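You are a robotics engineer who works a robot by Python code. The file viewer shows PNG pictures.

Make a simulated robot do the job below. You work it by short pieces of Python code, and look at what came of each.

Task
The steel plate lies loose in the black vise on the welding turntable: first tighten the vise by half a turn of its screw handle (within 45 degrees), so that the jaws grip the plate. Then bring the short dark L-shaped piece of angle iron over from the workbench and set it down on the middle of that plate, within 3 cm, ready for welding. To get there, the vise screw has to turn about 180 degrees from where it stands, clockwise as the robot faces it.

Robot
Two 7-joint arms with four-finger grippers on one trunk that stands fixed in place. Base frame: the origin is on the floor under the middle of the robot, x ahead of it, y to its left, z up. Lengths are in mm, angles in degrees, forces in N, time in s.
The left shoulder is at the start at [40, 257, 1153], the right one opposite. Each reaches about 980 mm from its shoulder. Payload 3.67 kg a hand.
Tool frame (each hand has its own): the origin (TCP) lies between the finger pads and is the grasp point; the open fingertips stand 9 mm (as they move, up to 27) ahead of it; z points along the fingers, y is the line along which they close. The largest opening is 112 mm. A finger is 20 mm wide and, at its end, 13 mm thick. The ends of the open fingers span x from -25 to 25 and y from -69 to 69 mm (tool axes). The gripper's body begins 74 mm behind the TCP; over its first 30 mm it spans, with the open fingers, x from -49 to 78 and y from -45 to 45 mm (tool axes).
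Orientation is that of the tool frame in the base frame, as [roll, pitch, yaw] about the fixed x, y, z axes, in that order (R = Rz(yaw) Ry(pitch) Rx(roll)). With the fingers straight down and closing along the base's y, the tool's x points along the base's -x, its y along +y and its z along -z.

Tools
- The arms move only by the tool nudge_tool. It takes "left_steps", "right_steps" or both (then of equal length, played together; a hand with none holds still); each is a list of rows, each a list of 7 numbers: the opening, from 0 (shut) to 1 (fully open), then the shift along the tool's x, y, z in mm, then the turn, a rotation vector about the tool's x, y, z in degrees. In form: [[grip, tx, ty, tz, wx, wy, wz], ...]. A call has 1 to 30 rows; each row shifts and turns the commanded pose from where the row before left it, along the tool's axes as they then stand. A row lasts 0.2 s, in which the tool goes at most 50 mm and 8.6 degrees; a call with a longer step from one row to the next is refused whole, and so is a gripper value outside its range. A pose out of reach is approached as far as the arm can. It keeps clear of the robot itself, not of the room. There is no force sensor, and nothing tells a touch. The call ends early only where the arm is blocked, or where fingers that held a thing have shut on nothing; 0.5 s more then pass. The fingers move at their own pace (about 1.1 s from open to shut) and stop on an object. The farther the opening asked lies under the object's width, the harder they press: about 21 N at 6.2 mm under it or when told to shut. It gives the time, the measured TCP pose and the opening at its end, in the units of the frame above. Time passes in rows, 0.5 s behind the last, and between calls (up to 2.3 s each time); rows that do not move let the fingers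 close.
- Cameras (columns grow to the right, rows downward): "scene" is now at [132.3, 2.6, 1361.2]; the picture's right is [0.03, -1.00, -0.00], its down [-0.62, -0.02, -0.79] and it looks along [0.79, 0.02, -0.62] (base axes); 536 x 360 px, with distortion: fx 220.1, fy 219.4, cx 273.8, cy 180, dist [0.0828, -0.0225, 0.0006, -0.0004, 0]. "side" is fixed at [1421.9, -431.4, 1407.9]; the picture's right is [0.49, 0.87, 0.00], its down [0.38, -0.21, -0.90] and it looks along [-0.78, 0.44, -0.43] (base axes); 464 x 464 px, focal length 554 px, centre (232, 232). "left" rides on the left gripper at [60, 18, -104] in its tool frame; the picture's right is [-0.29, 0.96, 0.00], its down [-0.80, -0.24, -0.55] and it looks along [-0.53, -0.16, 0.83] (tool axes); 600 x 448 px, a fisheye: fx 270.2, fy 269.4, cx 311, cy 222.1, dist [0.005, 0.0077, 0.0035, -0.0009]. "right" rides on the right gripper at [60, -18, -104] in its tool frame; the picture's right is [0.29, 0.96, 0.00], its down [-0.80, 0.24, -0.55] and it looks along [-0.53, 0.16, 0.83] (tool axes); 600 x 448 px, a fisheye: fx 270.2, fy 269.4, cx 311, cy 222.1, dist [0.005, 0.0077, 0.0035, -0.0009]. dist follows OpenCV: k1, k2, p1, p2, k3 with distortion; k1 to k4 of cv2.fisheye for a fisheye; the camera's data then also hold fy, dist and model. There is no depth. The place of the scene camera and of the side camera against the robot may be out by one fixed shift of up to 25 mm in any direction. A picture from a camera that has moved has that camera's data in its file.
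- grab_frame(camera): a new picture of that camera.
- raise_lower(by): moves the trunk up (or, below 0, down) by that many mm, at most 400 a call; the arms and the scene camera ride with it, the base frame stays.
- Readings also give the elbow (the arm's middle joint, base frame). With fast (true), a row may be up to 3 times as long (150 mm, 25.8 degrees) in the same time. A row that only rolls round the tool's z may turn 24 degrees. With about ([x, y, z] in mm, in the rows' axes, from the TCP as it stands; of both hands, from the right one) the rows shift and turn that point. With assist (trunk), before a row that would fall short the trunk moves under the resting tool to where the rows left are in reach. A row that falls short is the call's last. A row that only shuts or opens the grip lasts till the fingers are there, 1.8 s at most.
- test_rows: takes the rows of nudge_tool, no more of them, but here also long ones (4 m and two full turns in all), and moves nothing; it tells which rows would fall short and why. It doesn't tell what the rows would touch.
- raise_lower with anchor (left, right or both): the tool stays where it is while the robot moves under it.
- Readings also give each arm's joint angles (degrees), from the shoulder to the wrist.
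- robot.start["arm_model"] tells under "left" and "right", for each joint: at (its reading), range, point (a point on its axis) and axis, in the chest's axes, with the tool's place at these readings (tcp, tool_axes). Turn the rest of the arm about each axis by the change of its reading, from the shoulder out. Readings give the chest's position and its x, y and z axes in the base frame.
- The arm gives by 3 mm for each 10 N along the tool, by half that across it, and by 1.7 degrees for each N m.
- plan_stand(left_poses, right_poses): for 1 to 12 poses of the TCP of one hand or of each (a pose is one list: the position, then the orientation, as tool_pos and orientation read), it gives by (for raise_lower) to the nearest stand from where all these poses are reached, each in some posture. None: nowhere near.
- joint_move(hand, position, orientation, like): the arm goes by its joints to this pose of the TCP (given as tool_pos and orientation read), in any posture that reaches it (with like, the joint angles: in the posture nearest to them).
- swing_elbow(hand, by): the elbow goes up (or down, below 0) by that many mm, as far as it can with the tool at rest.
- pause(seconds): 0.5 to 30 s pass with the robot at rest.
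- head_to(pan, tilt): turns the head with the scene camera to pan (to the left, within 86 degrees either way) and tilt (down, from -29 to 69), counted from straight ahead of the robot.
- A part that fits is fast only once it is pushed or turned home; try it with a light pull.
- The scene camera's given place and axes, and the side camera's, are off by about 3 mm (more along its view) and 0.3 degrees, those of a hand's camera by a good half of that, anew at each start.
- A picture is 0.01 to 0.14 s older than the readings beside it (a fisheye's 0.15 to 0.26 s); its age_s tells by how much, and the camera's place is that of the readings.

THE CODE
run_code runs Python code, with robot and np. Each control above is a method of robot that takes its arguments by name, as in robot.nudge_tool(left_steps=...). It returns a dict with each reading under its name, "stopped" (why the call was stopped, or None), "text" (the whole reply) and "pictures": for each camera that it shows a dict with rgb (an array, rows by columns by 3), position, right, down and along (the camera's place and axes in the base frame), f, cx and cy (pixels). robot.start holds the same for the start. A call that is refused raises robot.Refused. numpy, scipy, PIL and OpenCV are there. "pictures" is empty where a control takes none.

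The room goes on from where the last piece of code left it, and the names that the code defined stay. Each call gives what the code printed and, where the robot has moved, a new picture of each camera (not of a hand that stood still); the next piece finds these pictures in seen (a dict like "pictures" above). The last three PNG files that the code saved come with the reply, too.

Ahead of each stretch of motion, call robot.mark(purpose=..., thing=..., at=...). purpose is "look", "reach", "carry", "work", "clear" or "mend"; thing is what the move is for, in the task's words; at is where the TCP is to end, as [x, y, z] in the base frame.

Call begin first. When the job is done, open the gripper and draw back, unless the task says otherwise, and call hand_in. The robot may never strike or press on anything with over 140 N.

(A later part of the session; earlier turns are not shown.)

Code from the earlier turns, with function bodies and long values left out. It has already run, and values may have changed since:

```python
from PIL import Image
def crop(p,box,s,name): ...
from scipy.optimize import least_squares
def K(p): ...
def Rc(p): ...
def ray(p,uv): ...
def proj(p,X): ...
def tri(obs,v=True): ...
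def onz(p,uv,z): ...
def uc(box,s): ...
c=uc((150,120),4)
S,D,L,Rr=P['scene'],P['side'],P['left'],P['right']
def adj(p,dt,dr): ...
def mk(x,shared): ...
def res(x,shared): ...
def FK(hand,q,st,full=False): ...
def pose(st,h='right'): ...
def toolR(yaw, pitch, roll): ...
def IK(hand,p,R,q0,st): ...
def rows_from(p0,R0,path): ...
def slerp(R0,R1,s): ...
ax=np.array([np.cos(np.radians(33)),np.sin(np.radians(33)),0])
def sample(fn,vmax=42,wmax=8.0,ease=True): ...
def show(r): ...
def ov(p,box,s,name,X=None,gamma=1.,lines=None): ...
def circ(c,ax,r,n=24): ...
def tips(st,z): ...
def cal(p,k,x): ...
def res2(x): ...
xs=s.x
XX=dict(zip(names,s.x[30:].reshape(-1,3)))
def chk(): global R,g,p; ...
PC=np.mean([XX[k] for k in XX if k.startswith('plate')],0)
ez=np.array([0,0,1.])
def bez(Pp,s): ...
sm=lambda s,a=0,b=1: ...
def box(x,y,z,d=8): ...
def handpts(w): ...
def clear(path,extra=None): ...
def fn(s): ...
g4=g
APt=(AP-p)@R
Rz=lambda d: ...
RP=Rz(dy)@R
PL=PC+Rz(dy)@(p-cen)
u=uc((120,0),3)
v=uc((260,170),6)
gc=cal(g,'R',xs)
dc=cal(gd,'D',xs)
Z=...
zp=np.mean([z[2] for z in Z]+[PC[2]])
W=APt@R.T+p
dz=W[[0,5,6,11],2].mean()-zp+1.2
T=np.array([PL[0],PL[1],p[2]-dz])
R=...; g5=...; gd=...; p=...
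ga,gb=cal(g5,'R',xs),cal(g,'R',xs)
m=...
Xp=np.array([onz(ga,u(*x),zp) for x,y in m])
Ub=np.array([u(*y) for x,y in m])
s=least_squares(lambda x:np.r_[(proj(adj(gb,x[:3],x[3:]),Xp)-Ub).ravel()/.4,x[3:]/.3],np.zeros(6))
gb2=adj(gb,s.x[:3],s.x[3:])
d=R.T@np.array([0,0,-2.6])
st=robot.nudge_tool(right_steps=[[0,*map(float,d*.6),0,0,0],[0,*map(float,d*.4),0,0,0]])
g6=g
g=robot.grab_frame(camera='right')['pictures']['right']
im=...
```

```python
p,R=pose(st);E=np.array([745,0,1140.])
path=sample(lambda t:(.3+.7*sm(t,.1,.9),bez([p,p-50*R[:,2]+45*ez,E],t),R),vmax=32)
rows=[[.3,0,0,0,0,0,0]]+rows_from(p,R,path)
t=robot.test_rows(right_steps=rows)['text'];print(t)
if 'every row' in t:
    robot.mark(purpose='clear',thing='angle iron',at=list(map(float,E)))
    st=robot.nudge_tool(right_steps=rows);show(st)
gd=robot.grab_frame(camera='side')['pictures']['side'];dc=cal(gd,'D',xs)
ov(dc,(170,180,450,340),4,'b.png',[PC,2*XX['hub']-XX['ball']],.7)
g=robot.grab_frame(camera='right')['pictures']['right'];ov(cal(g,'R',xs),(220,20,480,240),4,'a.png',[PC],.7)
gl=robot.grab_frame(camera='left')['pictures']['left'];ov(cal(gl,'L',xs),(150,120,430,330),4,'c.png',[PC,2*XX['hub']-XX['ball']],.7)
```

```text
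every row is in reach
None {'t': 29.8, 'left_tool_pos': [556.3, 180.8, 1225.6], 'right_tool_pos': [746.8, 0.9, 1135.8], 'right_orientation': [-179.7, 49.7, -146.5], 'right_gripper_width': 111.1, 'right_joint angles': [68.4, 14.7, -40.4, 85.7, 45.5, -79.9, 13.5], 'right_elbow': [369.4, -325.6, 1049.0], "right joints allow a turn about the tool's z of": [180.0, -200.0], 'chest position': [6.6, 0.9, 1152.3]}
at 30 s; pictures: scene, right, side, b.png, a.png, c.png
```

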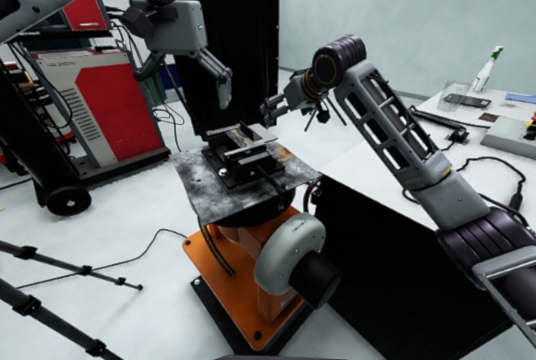

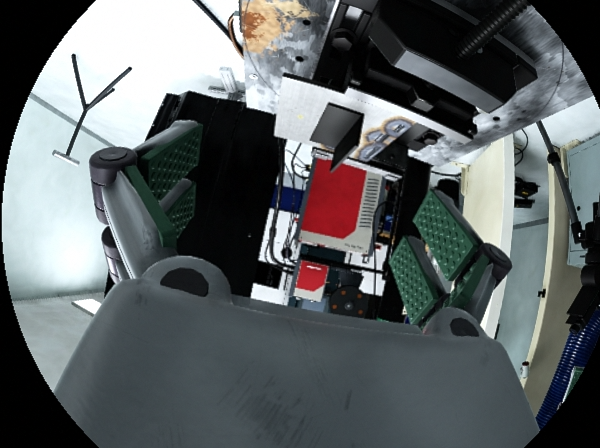

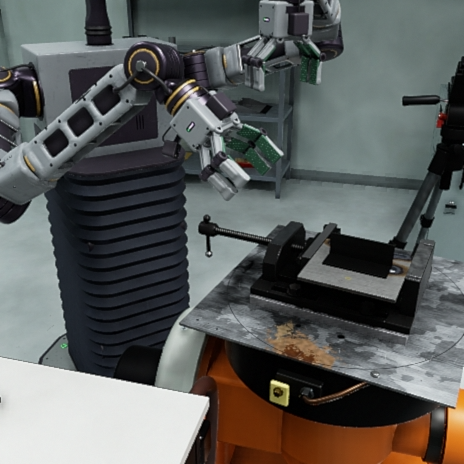

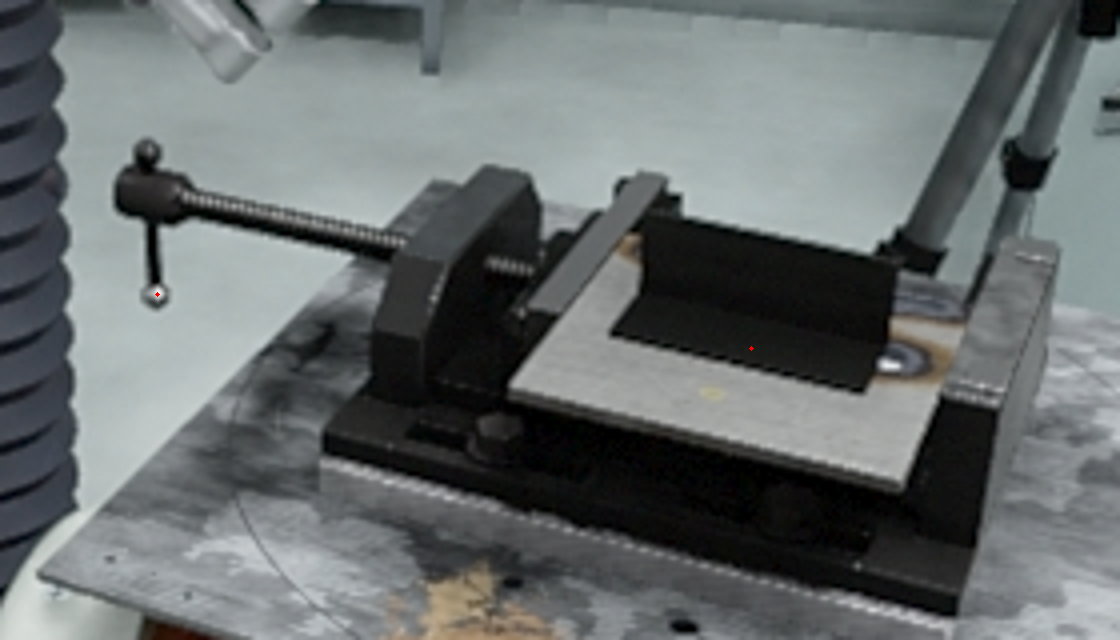

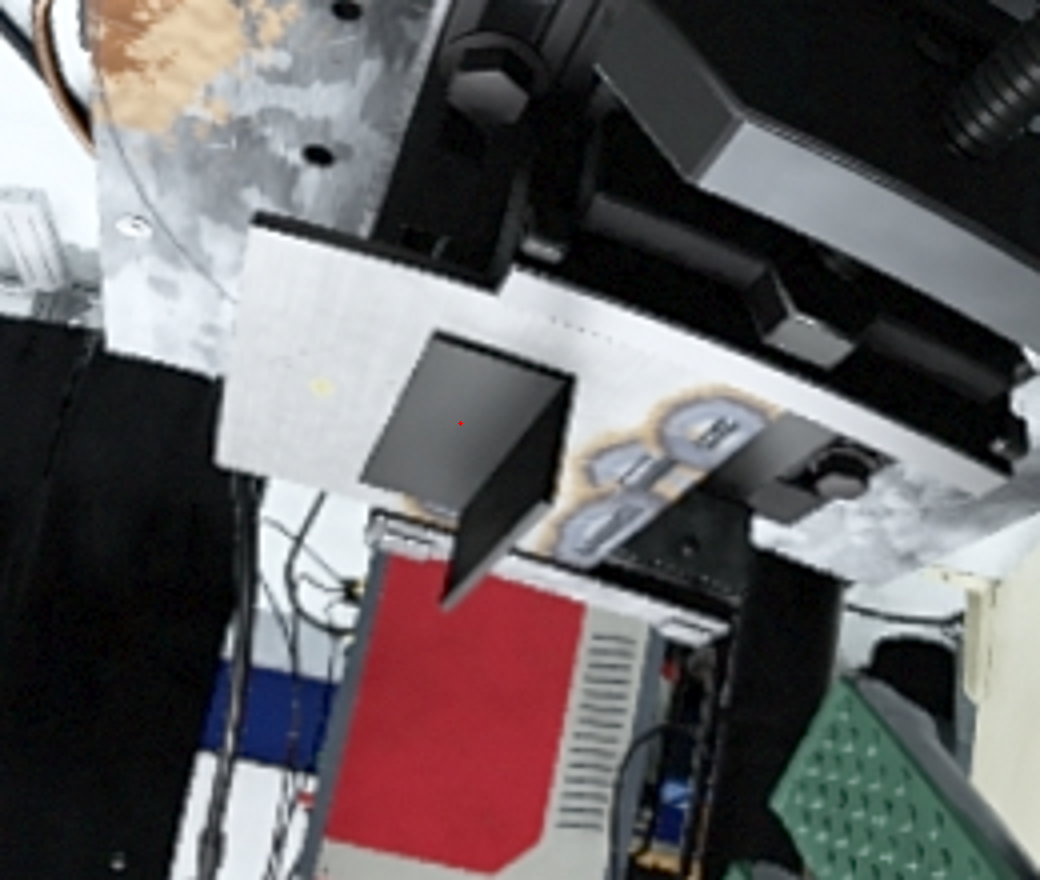

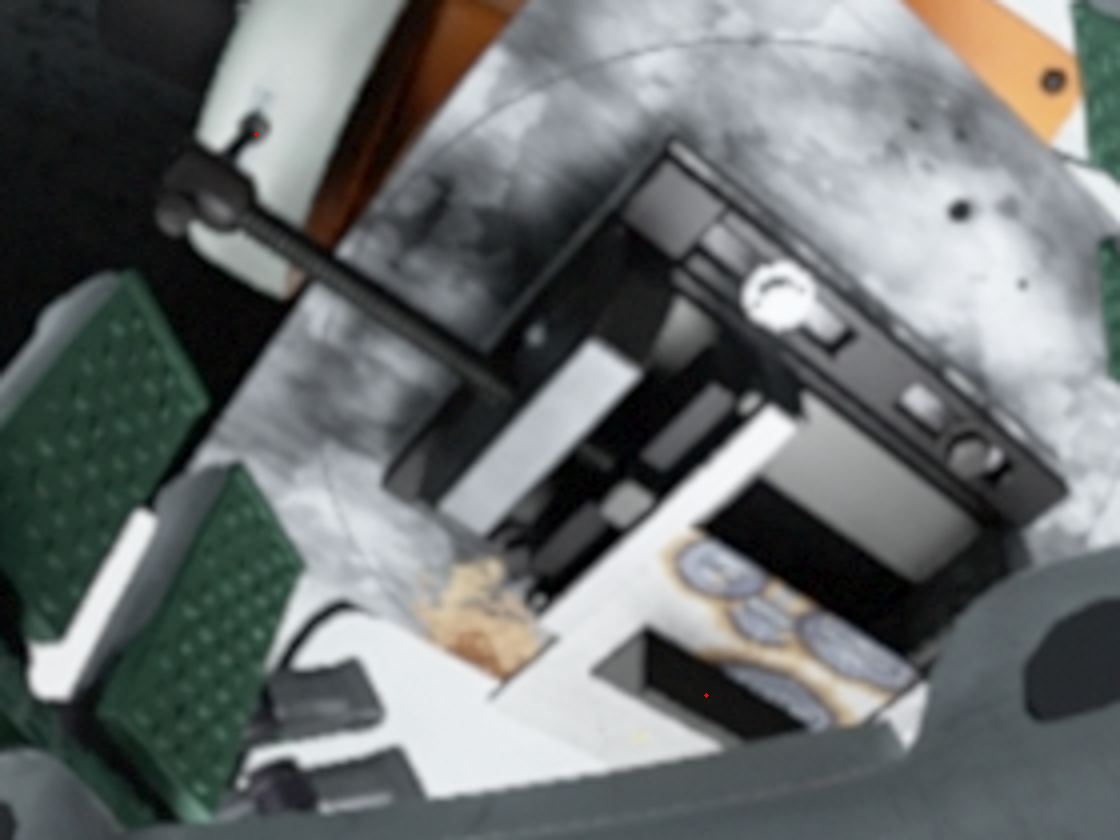

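Request:
hand_in()

```text
Handed in.
```

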